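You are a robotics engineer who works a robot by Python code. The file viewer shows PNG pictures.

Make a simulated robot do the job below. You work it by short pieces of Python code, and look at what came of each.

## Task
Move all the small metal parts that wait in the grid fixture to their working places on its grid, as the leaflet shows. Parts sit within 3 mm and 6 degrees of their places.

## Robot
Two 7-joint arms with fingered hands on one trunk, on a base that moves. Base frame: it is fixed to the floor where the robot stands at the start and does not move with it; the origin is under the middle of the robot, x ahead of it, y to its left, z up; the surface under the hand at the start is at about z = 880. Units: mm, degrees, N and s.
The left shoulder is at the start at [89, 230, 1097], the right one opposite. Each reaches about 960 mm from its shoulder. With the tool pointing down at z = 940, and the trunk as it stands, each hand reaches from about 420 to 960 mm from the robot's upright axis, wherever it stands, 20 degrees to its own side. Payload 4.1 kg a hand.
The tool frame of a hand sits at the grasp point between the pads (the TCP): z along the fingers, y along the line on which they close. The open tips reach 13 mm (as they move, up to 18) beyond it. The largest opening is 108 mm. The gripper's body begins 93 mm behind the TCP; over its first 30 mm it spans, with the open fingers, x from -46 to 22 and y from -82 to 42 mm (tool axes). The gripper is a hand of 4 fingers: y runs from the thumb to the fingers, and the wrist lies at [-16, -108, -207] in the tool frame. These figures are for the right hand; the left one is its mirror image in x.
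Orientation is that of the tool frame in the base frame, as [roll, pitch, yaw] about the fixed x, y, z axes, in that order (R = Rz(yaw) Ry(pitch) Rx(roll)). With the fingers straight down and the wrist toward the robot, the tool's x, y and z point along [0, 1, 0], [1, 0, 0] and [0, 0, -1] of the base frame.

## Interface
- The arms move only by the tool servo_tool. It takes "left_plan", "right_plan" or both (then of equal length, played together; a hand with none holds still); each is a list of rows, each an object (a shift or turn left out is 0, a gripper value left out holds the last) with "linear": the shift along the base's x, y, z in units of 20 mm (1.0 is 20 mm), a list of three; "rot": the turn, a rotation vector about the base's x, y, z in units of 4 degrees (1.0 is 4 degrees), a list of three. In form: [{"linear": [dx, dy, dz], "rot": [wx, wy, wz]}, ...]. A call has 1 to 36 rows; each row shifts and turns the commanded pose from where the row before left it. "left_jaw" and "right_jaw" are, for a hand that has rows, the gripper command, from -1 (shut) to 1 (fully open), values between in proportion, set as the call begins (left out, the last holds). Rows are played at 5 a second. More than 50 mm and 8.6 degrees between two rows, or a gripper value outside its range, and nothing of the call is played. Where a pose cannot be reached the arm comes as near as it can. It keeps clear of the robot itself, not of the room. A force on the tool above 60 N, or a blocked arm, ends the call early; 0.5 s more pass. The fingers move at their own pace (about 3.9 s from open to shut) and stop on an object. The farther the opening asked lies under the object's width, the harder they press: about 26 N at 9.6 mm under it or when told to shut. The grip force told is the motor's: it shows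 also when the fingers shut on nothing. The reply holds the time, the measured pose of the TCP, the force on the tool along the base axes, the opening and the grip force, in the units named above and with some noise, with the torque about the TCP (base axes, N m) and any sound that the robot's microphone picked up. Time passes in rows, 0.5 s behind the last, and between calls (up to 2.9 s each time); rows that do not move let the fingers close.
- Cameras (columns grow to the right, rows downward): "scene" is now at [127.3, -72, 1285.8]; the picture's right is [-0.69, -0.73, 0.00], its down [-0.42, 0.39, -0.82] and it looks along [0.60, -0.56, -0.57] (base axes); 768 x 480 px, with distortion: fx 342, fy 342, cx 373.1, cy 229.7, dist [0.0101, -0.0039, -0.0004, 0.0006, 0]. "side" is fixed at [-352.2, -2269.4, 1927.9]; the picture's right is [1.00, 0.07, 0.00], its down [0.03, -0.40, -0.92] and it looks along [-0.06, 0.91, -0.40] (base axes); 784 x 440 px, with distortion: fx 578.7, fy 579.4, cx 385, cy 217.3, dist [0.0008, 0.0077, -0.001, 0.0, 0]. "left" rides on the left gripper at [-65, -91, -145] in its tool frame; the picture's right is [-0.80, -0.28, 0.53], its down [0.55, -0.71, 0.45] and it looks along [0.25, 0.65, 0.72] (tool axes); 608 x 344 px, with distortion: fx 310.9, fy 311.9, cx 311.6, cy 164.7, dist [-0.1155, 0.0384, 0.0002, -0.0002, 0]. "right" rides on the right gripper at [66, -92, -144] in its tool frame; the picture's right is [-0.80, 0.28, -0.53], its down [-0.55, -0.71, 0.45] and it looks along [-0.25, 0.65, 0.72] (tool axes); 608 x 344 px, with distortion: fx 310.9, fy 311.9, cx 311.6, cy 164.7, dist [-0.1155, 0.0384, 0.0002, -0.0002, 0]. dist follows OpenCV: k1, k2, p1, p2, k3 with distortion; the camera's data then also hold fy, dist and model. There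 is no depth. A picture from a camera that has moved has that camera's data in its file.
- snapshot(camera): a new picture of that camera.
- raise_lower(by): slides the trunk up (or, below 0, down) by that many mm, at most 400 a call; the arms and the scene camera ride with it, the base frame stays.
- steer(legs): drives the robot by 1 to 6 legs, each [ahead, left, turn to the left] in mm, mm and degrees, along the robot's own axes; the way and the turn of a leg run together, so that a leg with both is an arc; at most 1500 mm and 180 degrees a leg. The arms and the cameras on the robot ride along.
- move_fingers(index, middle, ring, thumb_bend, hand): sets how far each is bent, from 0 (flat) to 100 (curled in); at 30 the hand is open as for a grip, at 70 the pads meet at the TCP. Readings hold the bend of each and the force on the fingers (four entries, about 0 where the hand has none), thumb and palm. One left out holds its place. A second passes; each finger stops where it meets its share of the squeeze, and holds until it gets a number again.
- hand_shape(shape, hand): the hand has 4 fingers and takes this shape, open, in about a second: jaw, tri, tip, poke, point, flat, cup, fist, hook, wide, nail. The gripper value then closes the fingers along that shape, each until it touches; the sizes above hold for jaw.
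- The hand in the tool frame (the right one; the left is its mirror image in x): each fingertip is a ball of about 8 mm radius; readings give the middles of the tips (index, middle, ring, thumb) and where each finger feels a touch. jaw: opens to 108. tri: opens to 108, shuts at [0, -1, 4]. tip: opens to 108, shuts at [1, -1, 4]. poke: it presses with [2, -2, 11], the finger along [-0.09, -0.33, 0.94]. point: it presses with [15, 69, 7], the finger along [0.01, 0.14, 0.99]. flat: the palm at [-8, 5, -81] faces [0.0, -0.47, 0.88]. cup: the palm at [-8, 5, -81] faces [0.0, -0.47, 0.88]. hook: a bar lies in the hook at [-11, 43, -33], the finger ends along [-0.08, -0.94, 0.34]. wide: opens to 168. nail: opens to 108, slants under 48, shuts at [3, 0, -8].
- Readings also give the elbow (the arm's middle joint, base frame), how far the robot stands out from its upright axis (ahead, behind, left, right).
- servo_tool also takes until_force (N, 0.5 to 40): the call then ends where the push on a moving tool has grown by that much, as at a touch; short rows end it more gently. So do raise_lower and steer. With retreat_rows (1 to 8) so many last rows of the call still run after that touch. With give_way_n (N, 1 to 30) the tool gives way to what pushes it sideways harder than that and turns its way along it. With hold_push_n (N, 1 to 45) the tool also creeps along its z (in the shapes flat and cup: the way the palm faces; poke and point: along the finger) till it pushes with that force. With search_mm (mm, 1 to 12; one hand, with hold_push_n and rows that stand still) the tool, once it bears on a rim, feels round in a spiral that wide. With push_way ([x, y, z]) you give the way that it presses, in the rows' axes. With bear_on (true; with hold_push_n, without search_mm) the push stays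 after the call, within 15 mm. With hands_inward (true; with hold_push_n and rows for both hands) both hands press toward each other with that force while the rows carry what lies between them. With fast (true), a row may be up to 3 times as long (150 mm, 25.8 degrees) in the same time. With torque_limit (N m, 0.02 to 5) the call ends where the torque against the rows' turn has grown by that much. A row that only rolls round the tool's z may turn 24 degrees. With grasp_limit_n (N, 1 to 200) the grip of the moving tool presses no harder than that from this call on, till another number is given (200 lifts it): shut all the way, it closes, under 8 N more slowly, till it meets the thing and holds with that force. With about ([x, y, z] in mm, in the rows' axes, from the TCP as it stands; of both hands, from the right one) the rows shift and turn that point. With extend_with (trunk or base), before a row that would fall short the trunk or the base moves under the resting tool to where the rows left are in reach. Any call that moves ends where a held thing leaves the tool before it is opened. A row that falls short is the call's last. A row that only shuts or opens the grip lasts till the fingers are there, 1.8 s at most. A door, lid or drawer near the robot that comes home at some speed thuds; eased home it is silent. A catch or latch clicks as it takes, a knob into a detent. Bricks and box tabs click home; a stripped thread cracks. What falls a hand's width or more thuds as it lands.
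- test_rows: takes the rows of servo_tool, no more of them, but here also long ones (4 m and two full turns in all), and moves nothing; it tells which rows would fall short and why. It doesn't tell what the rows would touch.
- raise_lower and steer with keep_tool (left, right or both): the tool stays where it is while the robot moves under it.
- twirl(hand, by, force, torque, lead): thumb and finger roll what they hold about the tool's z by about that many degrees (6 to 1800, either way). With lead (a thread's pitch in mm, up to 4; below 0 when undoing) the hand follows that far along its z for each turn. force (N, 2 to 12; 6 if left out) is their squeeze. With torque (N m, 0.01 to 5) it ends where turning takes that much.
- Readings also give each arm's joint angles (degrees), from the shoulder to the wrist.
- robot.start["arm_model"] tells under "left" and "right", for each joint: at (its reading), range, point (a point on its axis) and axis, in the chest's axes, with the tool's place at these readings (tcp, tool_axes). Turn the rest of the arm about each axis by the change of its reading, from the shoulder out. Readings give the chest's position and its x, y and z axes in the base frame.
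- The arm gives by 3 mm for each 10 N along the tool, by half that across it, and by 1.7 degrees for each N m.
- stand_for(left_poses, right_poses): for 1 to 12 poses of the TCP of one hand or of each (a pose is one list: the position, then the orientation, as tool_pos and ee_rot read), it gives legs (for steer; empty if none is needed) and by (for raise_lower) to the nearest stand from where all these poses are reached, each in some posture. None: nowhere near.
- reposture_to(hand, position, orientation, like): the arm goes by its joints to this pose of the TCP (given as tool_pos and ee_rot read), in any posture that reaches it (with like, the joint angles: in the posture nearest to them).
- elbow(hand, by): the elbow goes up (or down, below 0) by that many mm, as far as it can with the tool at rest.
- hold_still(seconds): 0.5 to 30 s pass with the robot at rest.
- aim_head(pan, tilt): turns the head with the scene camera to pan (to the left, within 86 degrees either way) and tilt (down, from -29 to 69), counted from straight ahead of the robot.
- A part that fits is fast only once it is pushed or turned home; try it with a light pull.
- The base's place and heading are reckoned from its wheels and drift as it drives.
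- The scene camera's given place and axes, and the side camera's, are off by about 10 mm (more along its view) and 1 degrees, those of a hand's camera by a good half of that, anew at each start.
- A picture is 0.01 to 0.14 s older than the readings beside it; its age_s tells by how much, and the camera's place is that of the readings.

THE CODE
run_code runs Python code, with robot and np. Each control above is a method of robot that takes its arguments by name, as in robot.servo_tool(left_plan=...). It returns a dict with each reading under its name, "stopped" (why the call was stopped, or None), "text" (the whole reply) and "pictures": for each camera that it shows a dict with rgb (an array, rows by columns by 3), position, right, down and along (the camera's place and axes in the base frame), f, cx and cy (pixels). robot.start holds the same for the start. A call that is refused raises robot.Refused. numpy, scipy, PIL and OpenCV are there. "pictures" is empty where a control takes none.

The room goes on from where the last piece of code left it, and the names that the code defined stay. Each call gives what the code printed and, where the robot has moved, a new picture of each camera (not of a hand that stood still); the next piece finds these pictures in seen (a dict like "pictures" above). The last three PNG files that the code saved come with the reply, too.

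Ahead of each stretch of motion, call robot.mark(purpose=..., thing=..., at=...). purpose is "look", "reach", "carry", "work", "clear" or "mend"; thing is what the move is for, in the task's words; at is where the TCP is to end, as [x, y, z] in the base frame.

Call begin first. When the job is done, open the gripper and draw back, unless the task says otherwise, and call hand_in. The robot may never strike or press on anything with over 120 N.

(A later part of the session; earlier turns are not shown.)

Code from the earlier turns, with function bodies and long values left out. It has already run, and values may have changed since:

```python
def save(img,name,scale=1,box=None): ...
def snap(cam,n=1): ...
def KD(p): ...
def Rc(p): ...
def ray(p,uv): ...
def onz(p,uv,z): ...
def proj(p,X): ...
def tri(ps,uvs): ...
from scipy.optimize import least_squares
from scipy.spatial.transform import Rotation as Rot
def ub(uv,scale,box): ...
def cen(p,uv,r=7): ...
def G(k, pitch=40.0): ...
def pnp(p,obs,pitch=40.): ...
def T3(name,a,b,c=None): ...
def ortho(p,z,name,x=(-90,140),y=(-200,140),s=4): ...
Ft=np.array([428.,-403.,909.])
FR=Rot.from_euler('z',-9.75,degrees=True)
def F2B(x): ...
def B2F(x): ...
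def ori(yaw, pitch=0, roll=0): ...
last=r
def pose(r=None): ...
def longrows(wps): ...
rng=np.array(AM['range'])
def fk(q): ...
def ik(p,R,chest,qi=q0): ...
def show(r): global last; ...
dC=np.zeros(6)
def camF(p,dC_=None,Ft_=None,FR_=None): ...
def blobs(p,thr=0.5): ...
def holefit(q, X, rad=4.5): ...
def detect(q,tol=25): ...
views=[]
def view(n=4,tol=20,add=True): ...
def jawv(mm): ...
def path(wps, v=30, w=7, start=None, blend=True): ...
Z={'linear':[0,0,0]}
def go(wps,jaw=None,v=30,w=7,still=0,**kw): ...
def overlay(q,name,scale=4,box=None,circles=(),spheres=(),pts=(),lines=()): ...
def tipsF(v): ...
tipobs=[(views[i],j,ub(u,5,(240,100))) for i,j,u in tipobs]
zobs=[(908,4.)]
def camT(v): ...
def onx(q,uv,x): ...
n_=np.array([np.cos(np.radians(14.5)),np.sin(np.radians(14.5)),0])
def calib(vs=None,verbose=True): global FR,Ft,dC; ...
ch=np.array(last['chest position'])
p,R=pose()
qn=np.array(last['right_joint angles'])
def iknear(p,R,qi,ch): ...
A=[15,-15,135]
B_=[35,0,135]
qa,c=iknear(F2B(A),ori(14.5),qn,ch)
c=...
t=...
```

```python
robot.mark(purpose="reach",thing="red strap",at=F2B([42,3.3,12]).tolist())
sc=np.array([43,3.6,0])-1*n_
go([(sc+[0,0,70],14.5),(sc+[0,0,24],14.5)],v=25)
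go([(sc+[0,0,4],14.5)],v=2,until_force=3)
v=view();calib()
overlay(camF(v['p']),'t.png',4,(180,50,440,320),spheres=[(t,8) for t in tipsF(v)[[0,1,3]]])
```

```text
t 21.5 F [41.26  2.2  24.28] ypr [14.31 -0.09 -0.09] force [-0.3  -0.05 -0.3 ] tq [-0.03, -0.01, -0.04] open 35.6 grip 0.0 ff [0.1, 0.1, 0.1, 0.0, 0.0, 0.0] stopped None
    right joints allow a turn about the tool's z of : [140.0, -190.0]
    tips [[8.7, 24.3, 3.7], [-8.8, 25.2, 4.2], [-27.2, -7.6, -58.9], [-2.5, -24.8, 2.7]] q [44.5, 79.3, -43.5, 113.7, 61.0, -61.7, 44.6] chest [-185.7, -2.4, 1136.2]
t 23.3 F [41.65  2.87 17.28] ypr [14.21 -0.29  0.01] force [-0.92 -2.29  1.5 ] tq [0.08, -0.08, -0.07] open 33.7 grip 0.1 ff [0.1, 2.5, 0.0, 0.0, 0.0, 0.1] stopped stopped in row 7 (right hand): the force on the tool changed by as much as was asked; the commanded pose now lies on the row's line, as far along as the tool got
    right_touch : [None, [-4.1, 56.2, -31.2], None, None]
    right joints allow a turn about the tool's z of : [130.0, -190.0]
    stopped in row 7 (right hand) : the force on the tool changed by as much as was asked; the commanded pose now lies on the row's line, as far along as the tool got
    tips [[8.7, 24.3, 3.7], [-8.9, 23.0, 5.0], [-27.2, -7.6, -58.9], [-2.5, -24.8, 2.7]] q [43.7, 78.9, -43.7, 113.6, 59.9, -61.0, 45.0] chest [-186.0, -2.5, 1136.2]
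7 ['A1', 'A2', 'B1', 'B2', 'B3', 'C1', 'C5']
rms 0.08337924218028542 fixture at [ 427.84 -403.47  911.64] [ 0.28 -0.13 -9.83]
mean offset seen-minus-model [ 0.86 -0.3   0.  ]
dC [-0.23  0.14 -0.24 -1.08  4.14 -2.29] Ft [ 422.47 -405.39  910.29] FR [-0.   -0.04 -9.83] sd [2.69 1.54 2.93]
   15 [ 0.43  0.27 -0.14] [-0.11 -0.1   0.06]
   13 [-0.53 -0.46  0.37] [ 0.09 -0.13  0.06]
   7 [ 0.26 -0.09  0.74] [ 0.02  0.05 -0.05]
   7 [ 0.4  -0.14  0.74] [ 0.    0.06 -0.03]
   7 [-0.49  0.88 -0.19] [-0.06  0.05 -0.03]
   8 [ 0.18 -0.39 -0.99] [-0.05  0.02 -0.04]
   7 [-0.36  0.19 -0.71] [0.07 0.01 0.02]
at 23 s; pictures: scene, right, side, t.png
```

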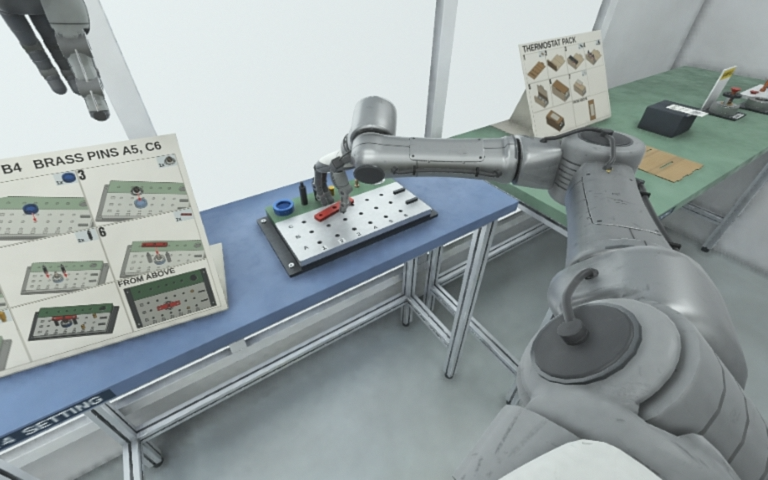

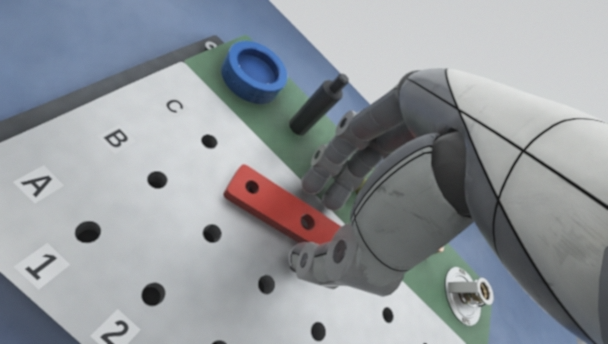

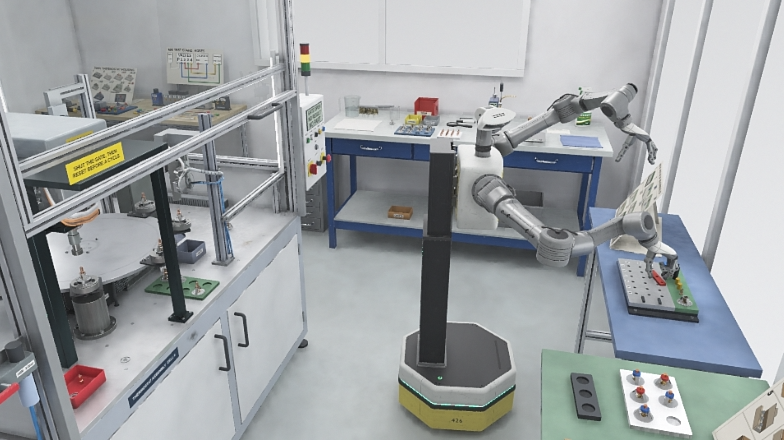

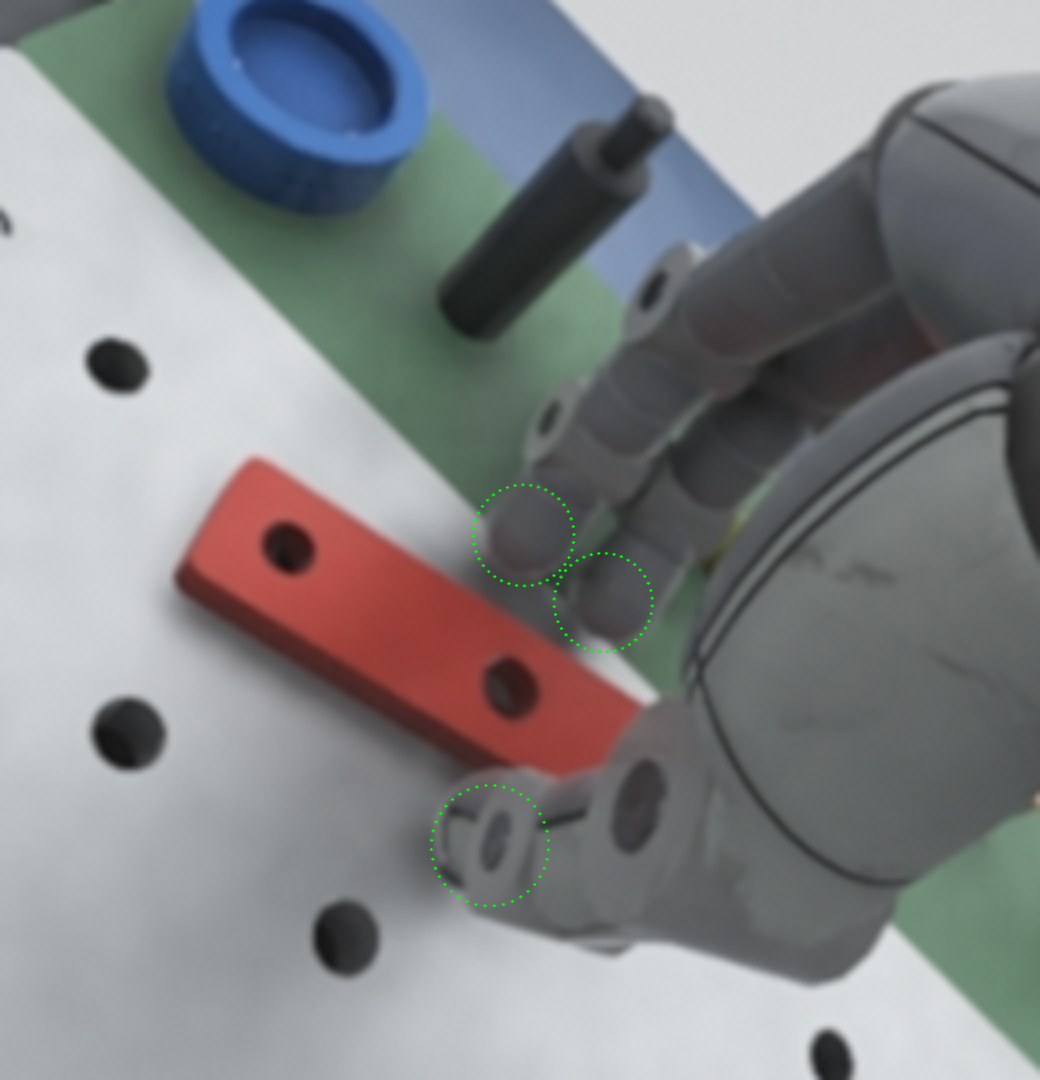

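```python
sc=np.array([43,3.6,0])-3.6*n_
go([(sc+[0,0,17],(14.5,-2)),(sc+[0,0,6],(14.5,-2))],v=1.5,w=1.5,until_force=3)
v=view();calib(verbose=False)
overlay(camF(v['p']),'t.png',4,(180,50,440,320),spheres=[(t,8) for t in tipsF(v)[[0,1,3]]])
print(tipsF(v))
```

```text
t 25.2 F [39.39  4.27 15.78] ypr [14.93 -1.77 -0.09] force [ 0.2  -0.57  2.5 ] tq [0.0, 0.1, -0.01] open 32.3 grip 0.0 ff [0.1, 0.1, 0.1, 0.0, 2.6, 0.0] stopped stopped in row 6 (right hand): the force on the tool changed by as much as was asked; the commanded pose now lies on the row's line, as far along as the tool got
    right_touch : [None, None, None, [2.3, -27.9, 13.3]]
    right joints allow a turn about the tool's z of : [130.0, -200.0]
    stopped in row 6 (right hand) : the force on the tool changed by as much as was asked; the commanded pose now lies on the row's line, as far along as the tool got
    tips [[8.7, 24.3, 3.7], [-9.7, 26.0, 4.8], [-27.2, -7.6, -58.9], [-2.2, -23.3, 2.7]] q [42.2, 79.5, -43.2, 114.6, 58.3, -59.2, 45.4] chest [-186.0, -2.2, 1136.2]
7 ['A1', 'A2', 'B1', 'B2', 'B3', 'C1', 'C5']
rms 0.09321696012330843 fixture at [ 427.81 -403.37  910.47] [ 0.23 -0.11 -9.71]
mean offset seen-minus-model [ 0.02 -0.14  0.  ]
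dC [-0.24  0.15 -0.22 -1.08  4.06 -2.38] Ft [ 422.51 -405.36  910.26] FR [-0.01 -0.03 -9.84] sd [2.69 1.51 2.89]
[[ 60.69  18.93  12.85]
 [ 67.11   1.6   11.83]
 [ 37.25 -24.39  74.49]
 [ 17.5   -3.87  12.4 ]]
at 25 s; pictures: scene, side, t.png
```

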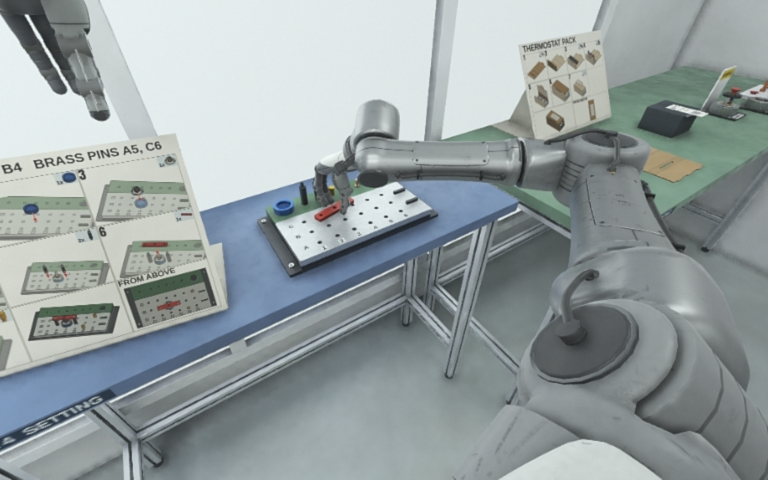

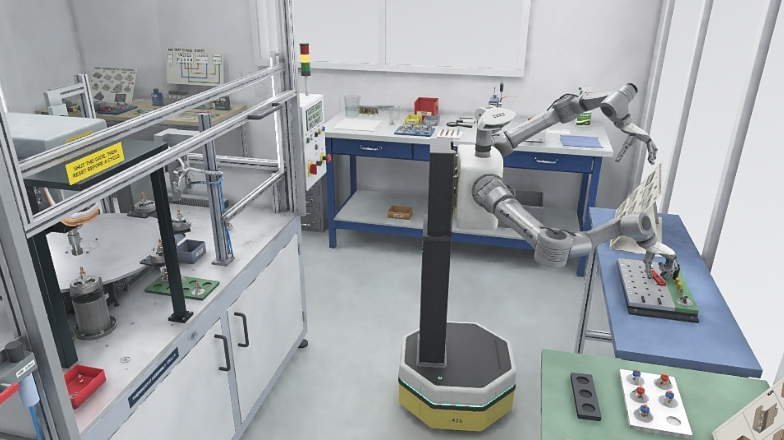

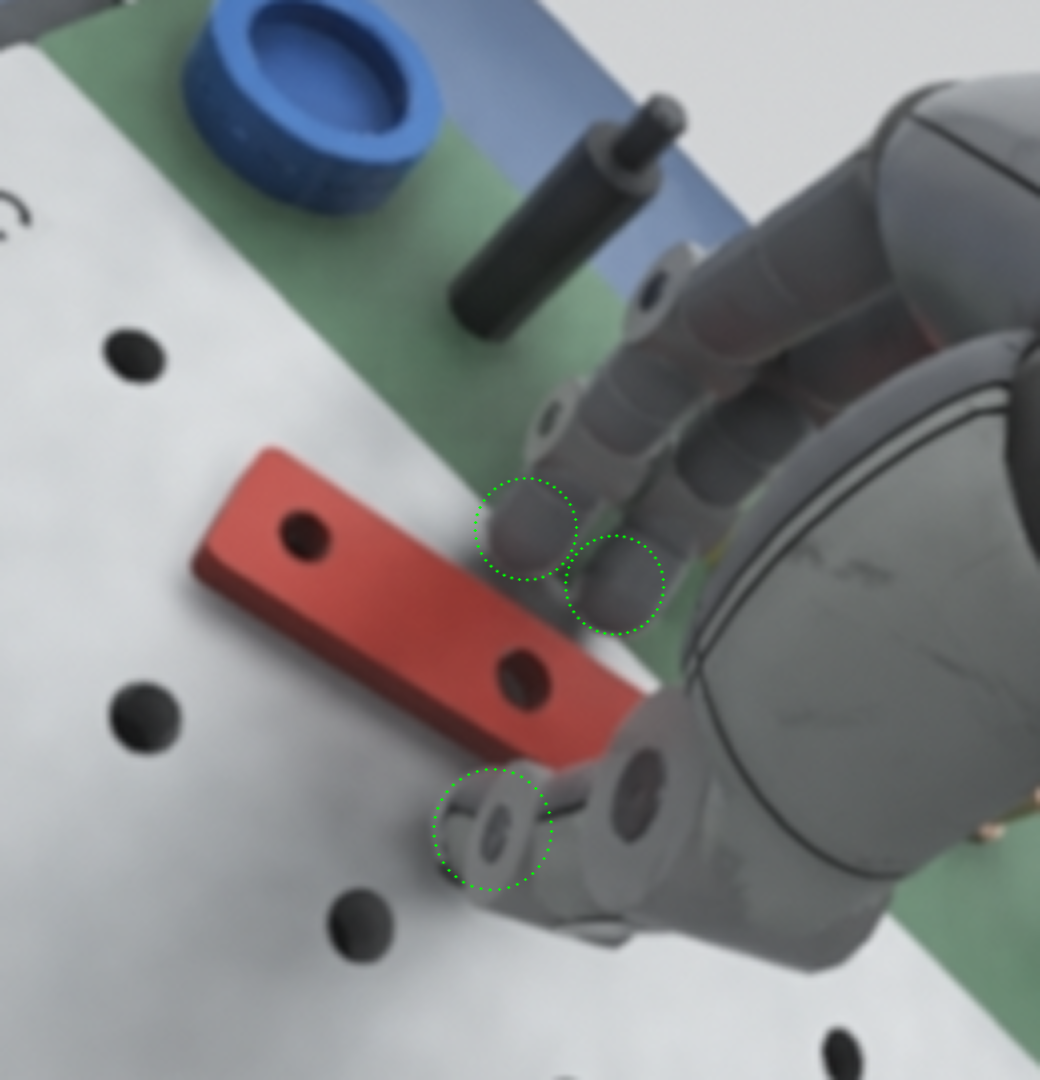

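```python
zobs=[(912.4,1.3)]
ax=FR.apply([-n_[1],n_[0],0])
rows=[Z]+[{'rot':(ax*1.2/4).tolist()}]*2+[Z]
show(robot.servo_tool(right_plan=rows,right_jaw=jawv(28),hold_push_n=3,grasp_limit_n=10))
show(robot.servo_tool(right_plan=[Z]*5,right_jaw=jawv(10),hold_push_n=3,grasp_limit_n=10))
v=view();calib(verbose=False)
overlay(camF(v['p']),'t.png',4,(180,50,440,320),spheres=[(t,8) for t in tipsF(v)[[0,1,3]]])
print(tipsF(v))
```

```text
t 26.9 F [40.    4.05 15.41] ypr [14.93  0.63 -0.28] force [-0.82 -0.55  4.  ] tq [0.02, -0.09, -0.03] open 29.7 grip 0.1 ff [2.1, 1.2, 0.0, 0.1, 1.3, 0.0] stopped None
    right_touch : [[11.8, 22.6, 13.3], [-6.4, 59.2, -34.3], None, [2.1, -29.0, 12.2]]
    right joints allow a turn about the tool's z of : [140.0, -190.0]
    tips [[10.4, 20.6, 4.2], [-9.3, 20.8, 4.2], [-26.6, -7.8, -60.0], [-1.7, -25.4, 3.1]] q [44.0, 78.7, -43.9, 113.4, 60.8, -61.6, 43.9] chest [-186.3, -2.1, 1136.2]
t 29.2 F [39.7   4.   15.61] ypr [14.93  0.73 -0.28] force [-0.72  0.08  2.9 ] tq [0.06, -0.04, -0.01] open 17.7 grip 10.1 ff [7.1, 3.6, 0.1, 0.1, 8.8, 0.0] stopped None
    left_mean force : [0.0, 0.0, -0.02]
    right_mean force : [-0.35, 0.56, 2.71]
    right_touch : [[8.8, 11.7, 7.1], [-10.1, 9.4, 5.5], None, [-1.1, -11.6, 5.3]]
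    right joints allow a turn about the tool's z of : [140.0, -190.0]
    tips [[9.0, 15.5, 4.0], [-9.4, 15.0, 4.3], [-27.3, -5.5, -70.9], [0.2, -17.3, 2.4]] q [44.0, 78.8, -43.9, 113.4, 60.9, -61.5, 43.8] chest [-186.1, -2.0, 1136.2]
8 ['A1', 'A2', 'B1', 'B2', 'B3', 'B4', 'C1', 'C5']
rms 0.09247488013755117 fixture at [ 428.58 -402.71  911.64] [ 0.4  -0.2  -9.92]
mean offset seen-minus-model [1.37 0.6  0.  ]
dC [-0.24  0.15 -0.21 -1.13  3.76 -4.88] Ft [ 421.15 -404.57  912.33] FR [ 0.   -0.05 -9.85] sd [1.67 1.2  1.23]
[[ 53.78  16.13   9.29]
 [ 58.04  -1.78   9.09]
 [ 43.71 -23.74  84.64]
 [ 24.38  -0.82  11.36]]
at 29 s; pictures: scene, right, side, t.png
```

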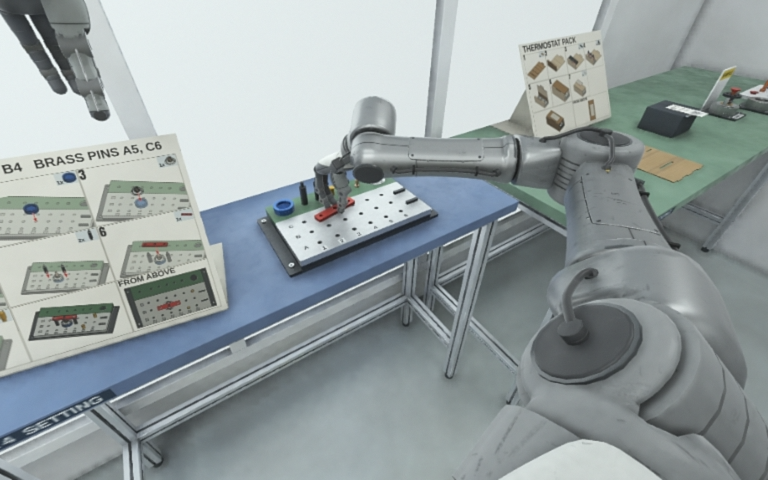

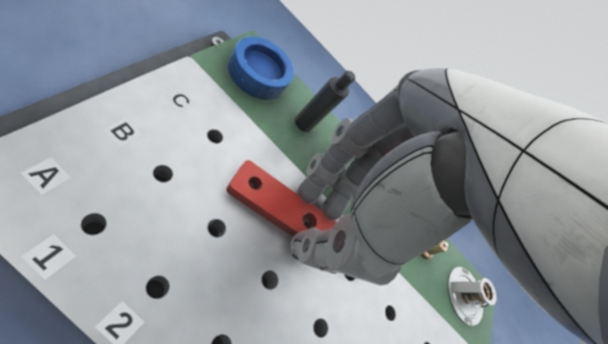

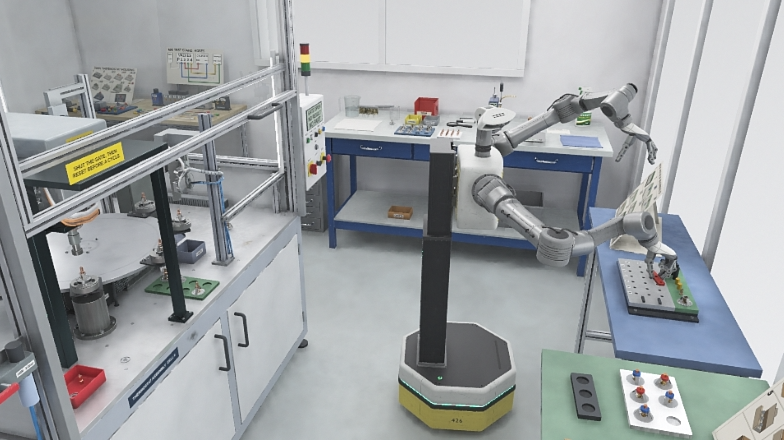

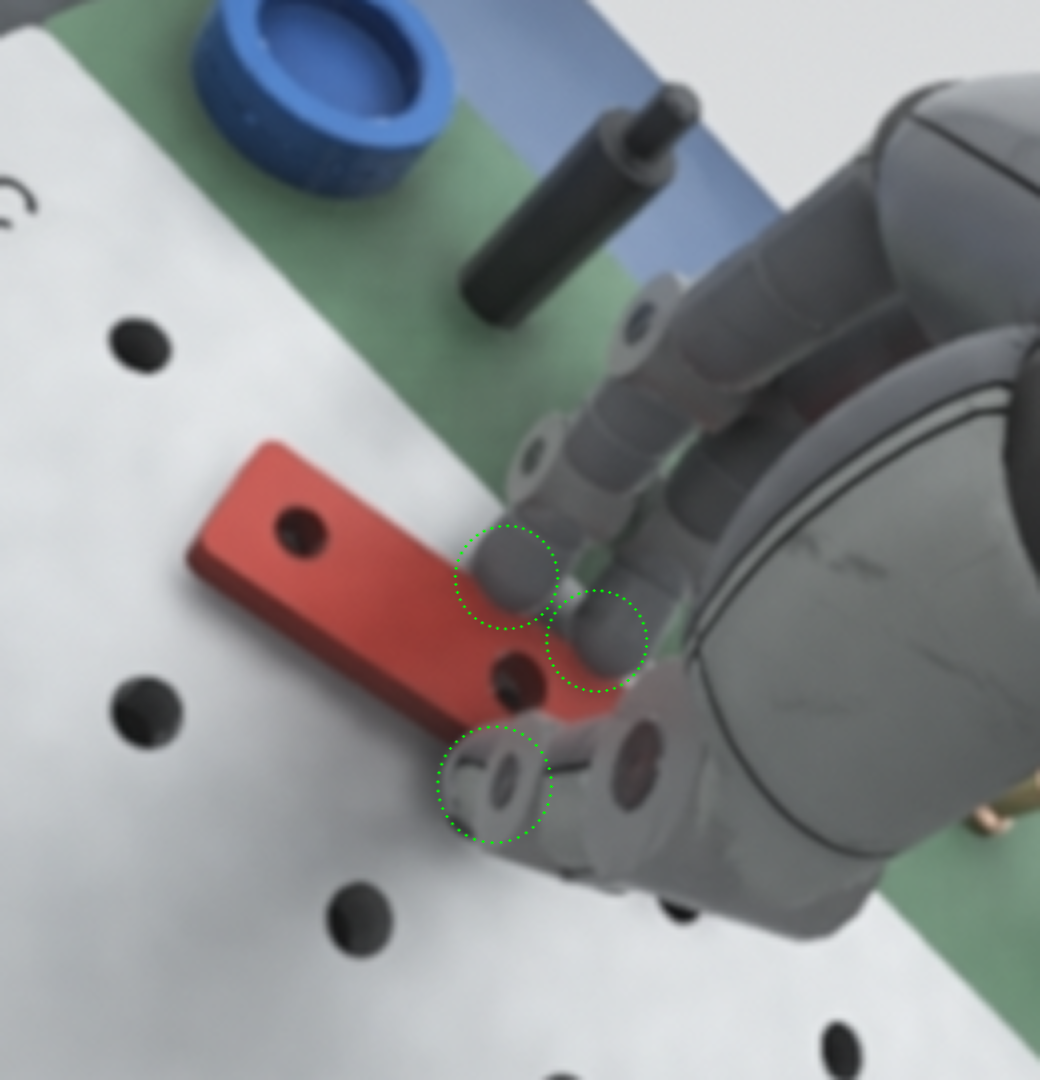

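```python
robot.mark(purpose="carry",thing="red strap, off the nest's place onto its rest ribs",at=F2B([0,-163,20]).tolist())
go([([39,3,19],15),([28,-8,32],18)],v=7,w=3,still=1)
v=view();
overlay(camF(v['p']),'t.png',4,(180,50,440,320),spheres=[(t,8) for t in tipsF(v)[[0,1,3]]])
T3('rib',(912,893),(1063,268));T3('rib',(805,1041),(1177,345));T3('rib',(894,1108),(1248,312))
```

```text
t 30.9 F [27.9  -7.67 29.95] ypr [18.06  0.15  0.41] force [-0.09  0.49  0.1 ] tq [-0.01, -0.05, 0.0] open 12.0 grip 5.9 ff [1.8, 2.6, 0.0, 0.0, 5.3, 0.1] stopped None
    right_touch : [[8.5, 6.7, 5.2], [-9.3, 6.9, 4.4], None, [-5.3, -13.8, 10.5]]
    right joints allow a turn about the tool's z of : [140.0, -190.0]
    tips [[8.8, 11.8, 3.9], [-9.4, 13.3, 3.5], [-26.5, -4.2, -71.1], [-0.2, -13.3, 2.9]] q [42.8, 82.8, -41.8, 115.4, 65.8, -58.9, 39.8] chest [-185.7, -2.4, 1136.2]
8 ['A1', 'A2', 'A3', 'B1', 'B3', 'B4', 'C1', 'C5']
rms 0.06842234866385888 fixture at [ 427.68 -402.17  911.69] [ 0.3   0.03 -9.79]
mean offset seen-minus-model [0.25 0.48 0.  ]
rib [  28.28 -146.58    7.25] [array([-0.,  0.]), array([-0., -0.])]
rib [ -21.59 -146.79    6.63] [array([-0. ,  0.1]), array([-0.1, -0. ])]
rib [ -21.77 -177.17    7.65] [array([-0. ,  0.2]), array([-0.1, -0. ])]
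at 31 s; pictures: scene, right, side, t.png
```

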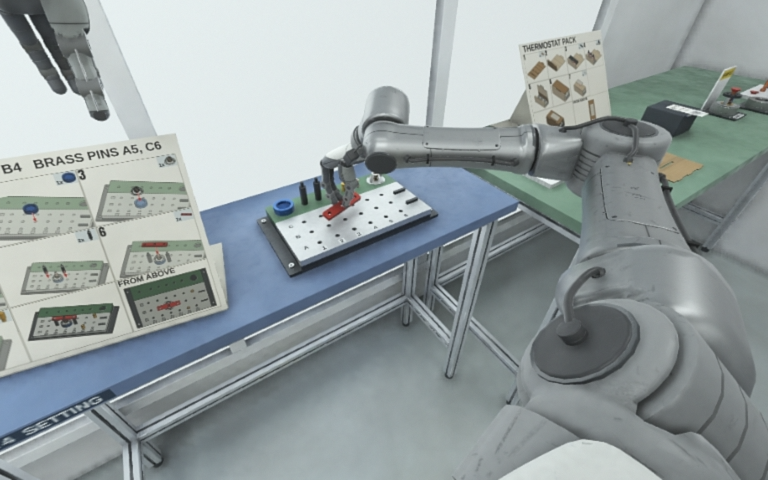

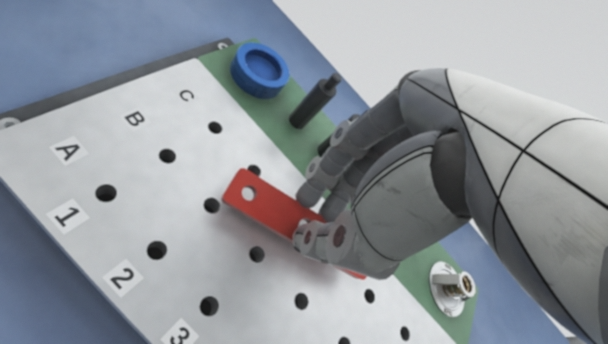

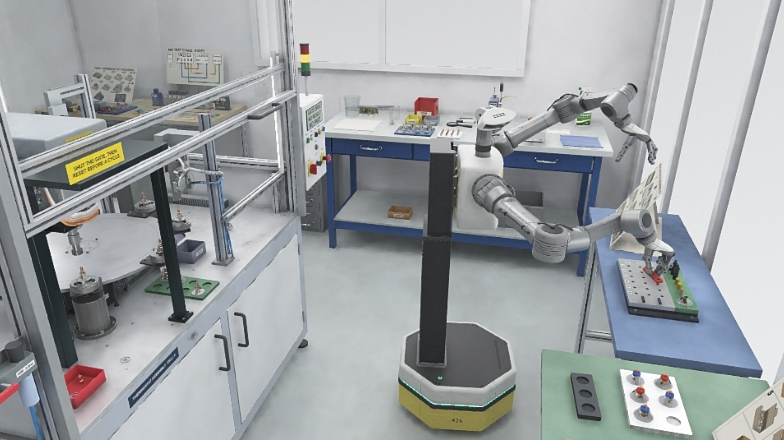

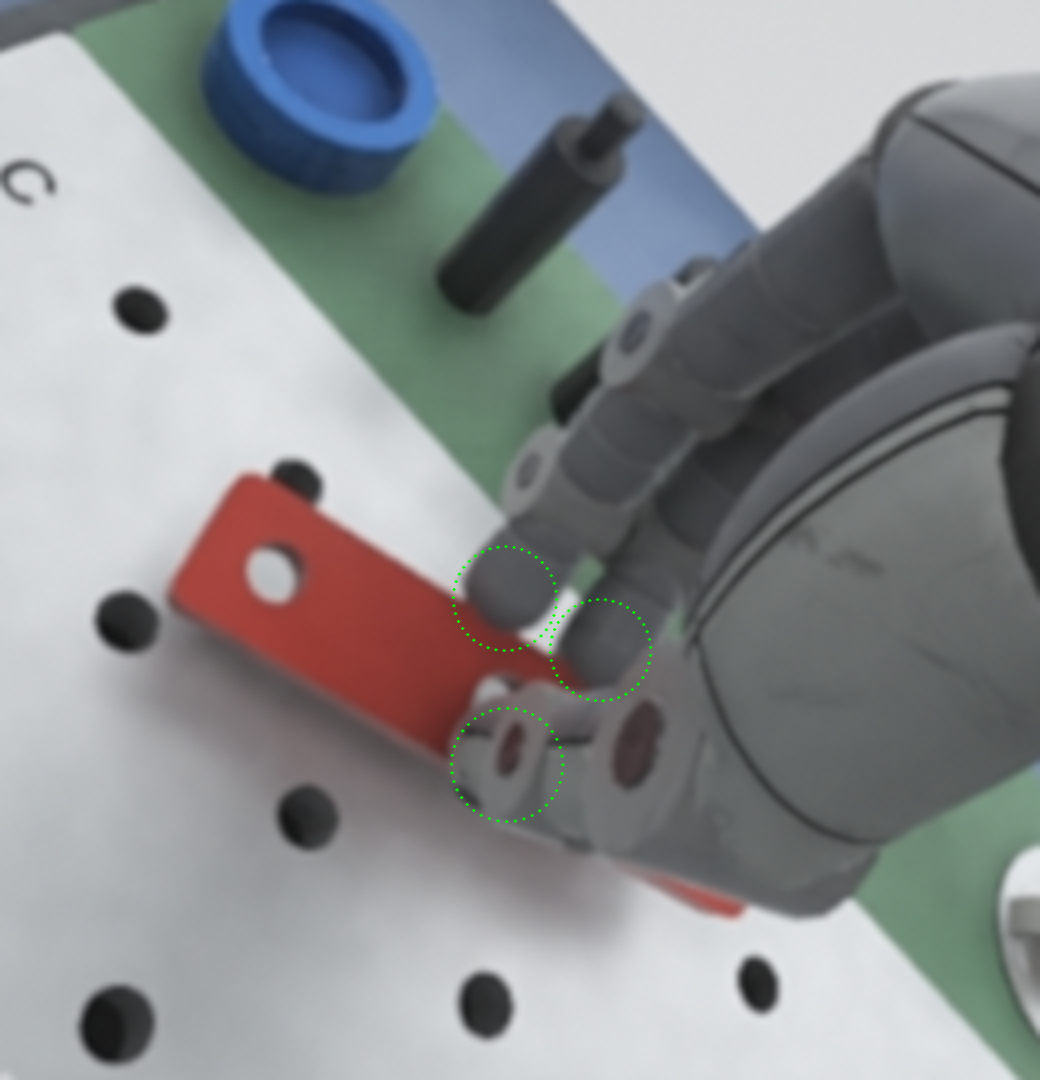

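```python
hidden=set()
go([([8,-95,32],62),([0,-159,34],88)],v=14,w=6,still=1)
v=view();calib()
overlay(camF(v['p']),'t.png',4,(180,50,440,320),spheres=[(t,8) for t in tipsF(v)[[0,1,3]]])
```

```text
t 32.6 F [ 15.44 -66.27  31.26] ypr [46.85 -0.36  0.03] force [ 0.33 -0.15  0.2 ] tq [0.03, -0.02, -0.02] open 8.2 grip 0.0 ff [0.0, 0.1, 0.0, 0.0, 0.0, 0.1] stopped stopped in row 6 (right hand): the held thing left the tool; the commanded pose is now the measured one
    right joints allow a turn about the tool's z of : [170.0, -160.0]
    stopped in row 6 (right hand) : the held thing left the tool; the commanded pose is now the measured one
    tips [[9.0, 11.8, 5.5], [-9.8, 12.1, 4.5], [-26.6, -7.7, -59.7], [-0.2, -12.8, 3.8]] q [39.9, 88.2, -36.4, 103.9, 100.7, -54.2, -13.8] chest [-185.7, -2.8, 1136.2]
13 ['A1', 'A2', 'A3', 'A4', 'A5', 'B1', 'B2', 'B5', 'B6', 'C1', 'C2', 'C3', 'C6']
rms 0.06481462024638572 fixture at [ 425.95 -400.12  912.27] [ 0.23  0.27 -9.79]
mean offset seen-minus-model [0.58 0.01 0.  ]
dC [-0.18  0.19 -0.26 -1.25  3.84 -4.43] Ft [ 421.61 -404.63  912.24] FR [-0.03 -0.08 -9.8 ] sd [0.97 0.84 1.07]
   13 [-0.4  -0.36  0.6 ] [ 0.08 -0.11  0.07]
   7 [0.44 0.02 1.01] [ 0.01  0.07 -0.04]
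   7 [ 0.58 -0.03  1.  ] [-0.01  0.08 -0.03]
   7 [-0.28  0.99  0.07] [-0.07  0.07 -0.03]
   8 [ 0.29 -0.23 -0.73] [-0.06  0.04 -0.03]
   7 [-0.14  0.29 -0.44] [0.06 0.03 0.02]
   7 [-0.11  0.18  0.89] [ 0.11  0.02 -0.09]
   8 [-0.77 -0.47 -0.57] [-0.05  0.1   0.11]
   8 [ 0.   -0.52 -0.39] [ 0.04 -0.11 -0.01]
   13 [-0.1   0.1  -0.63] [ 0.06 -0.17 -0.02]
at 33 s; pictures: scene, right, side, t.png
```

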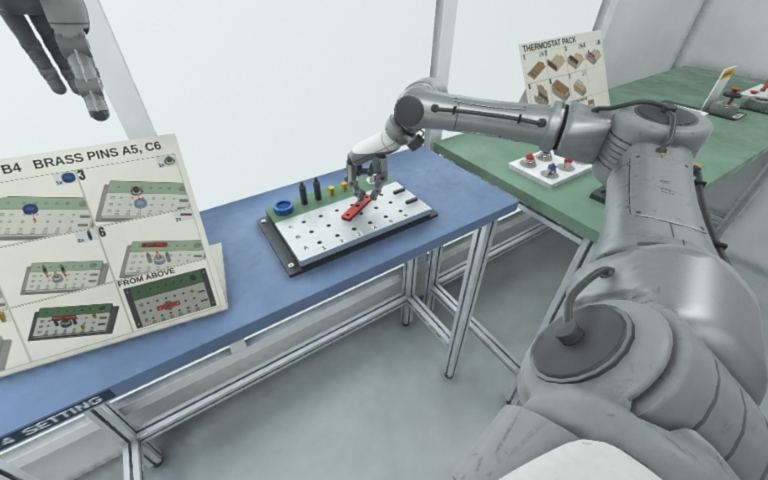

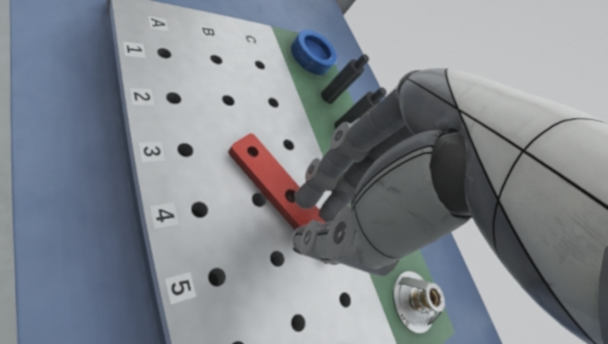

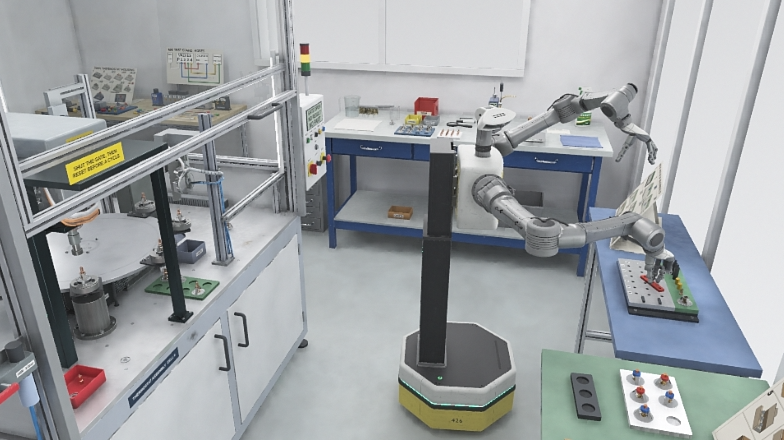

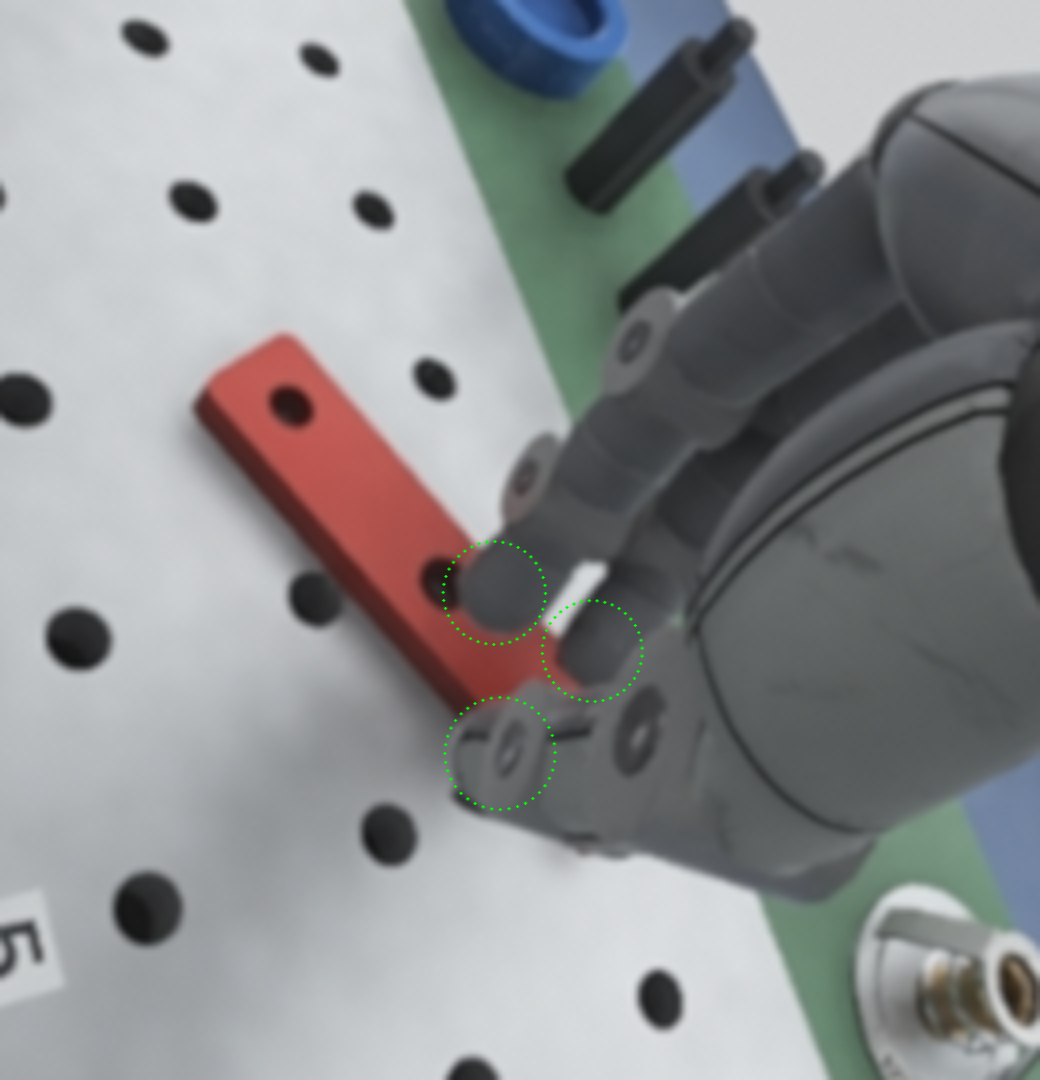

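```python
q=v['q'];bx=(180,50)
h=onz(q,ub([(292,406),(443,584),(290,330),(200,386),(477,546),(470,691)],4,bx),8);print(h)
def ang(a,b): d=a-b;return np.degrees(np.arctan2(d[1],d[0]))-90
print(ang(h[0],h[1]),ang(h[2],h[4]),ang(h[3],h[5]))
ortho(q,8,'o1.png',x=(-60,120),y=(-120,60),s=5)
robot.mark(purpose="mend",thing="red strap",at=F2B([h[1][0],h[1][1],10]).tolist())
show(robot.hand_shape(shape='nail',hand='right'))
sy=np.mean([ang(h[0],h[1]),ang(h[2],h[4]),ang(h[3],h[5])])
go([([h[1][0],h[1][1],30],sy)],jaw=32,v=5,w=3,still=6)
v=view();calib(verbose=False)
overlay(camF(v['p']),'t.png',4,(180,50,440,320),spheres=[(t,8) for t in tipsF(v)[[0,3]]])
sd=snap('side',6);save(sd,'side.png',8,(600,190,720,310))
```

```text
[[  2.38  -8.04   8.  ]
 [ 20.14 -43.51   8.  ]
 [  6.67   6.95   8.  ]
 [-13.27  -3.37   8.  ]
 [ 29.81 -37.71   8.  ]
 [ 18.18 -62.39   8.  ]]
26.597911147039397 27.380342415026718 28.0524887222454
t 33.5 F [ 14.73 -66.25  31.31] ypr [46.7  -0.26 -0.02] force [-0.52 -0.5  -0.6 ] tq [0.01, 0.02, 0.01] open 99.6 grip 0.0 ff [0.0, 0.0, 0.0, 0.1, 0.0, 0.0] stopped None
    tips [[0.9, 60.3, 3.6], [-10.4, -3.7, -49.9], [-26.6, -7.7, -59.7], [-7.4, -57.6, 3.7]] q [40.0, 88.2, -36.4, 103.9, 100.6, -54.2, -13.6] chest [-185.9, -2.7, 1136.2]
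t 36.5 F [ 20.87 -43.06  29.91] ypr [27.6  -0.04  0.16] force [-0.12  0.08 -0.2 ] tq [0.04, 0.0, 0.0] open 32.5 grip 0.1 ff [0.0, 0.0, 0.0, 0.0, 0.1, 0.1] stopped None
    left_mean force : [-0.07, 0.08, -0.01]
    right_mean force : [0.08, -0.1, -0.14]
    right joints allow a turn about the tool's z of : [150.0, -180.0]
    tips [[1.0, 23.5, -8.2], [-8.6, -4.1, -50.5], [-26.6, -6.8, -59.2], [0.3, -23.1, -9.2]] q [40.2, 87.8, -40.1, 112.2, 78.4, -52.0, 21.1] chest [-185.9, -2.6, 1136.2]
10 ['A1', 'A2', 'A3', 'A4', 'B1', 'B2', 'C1', 'C2', 'C3', 'C6']
rms 0.05643244669741842 fixture at [ 427.06 -402.02  911.69] [ 0.29  0.   -9.74]
mean offset seen-minus-model [-0.07 -0.33  0.  ]
dC [-0.18  0.19 -0.26 -1.23  3.85 -4.31] Ft [ 421.69 -404.71  912.2 ] FR [-0.03 -0.09 -9.8 ] sd [0.94 0.82 1.06]
at 37 s; pictures: scene, right, side, o1.png, t.png, side.png
```

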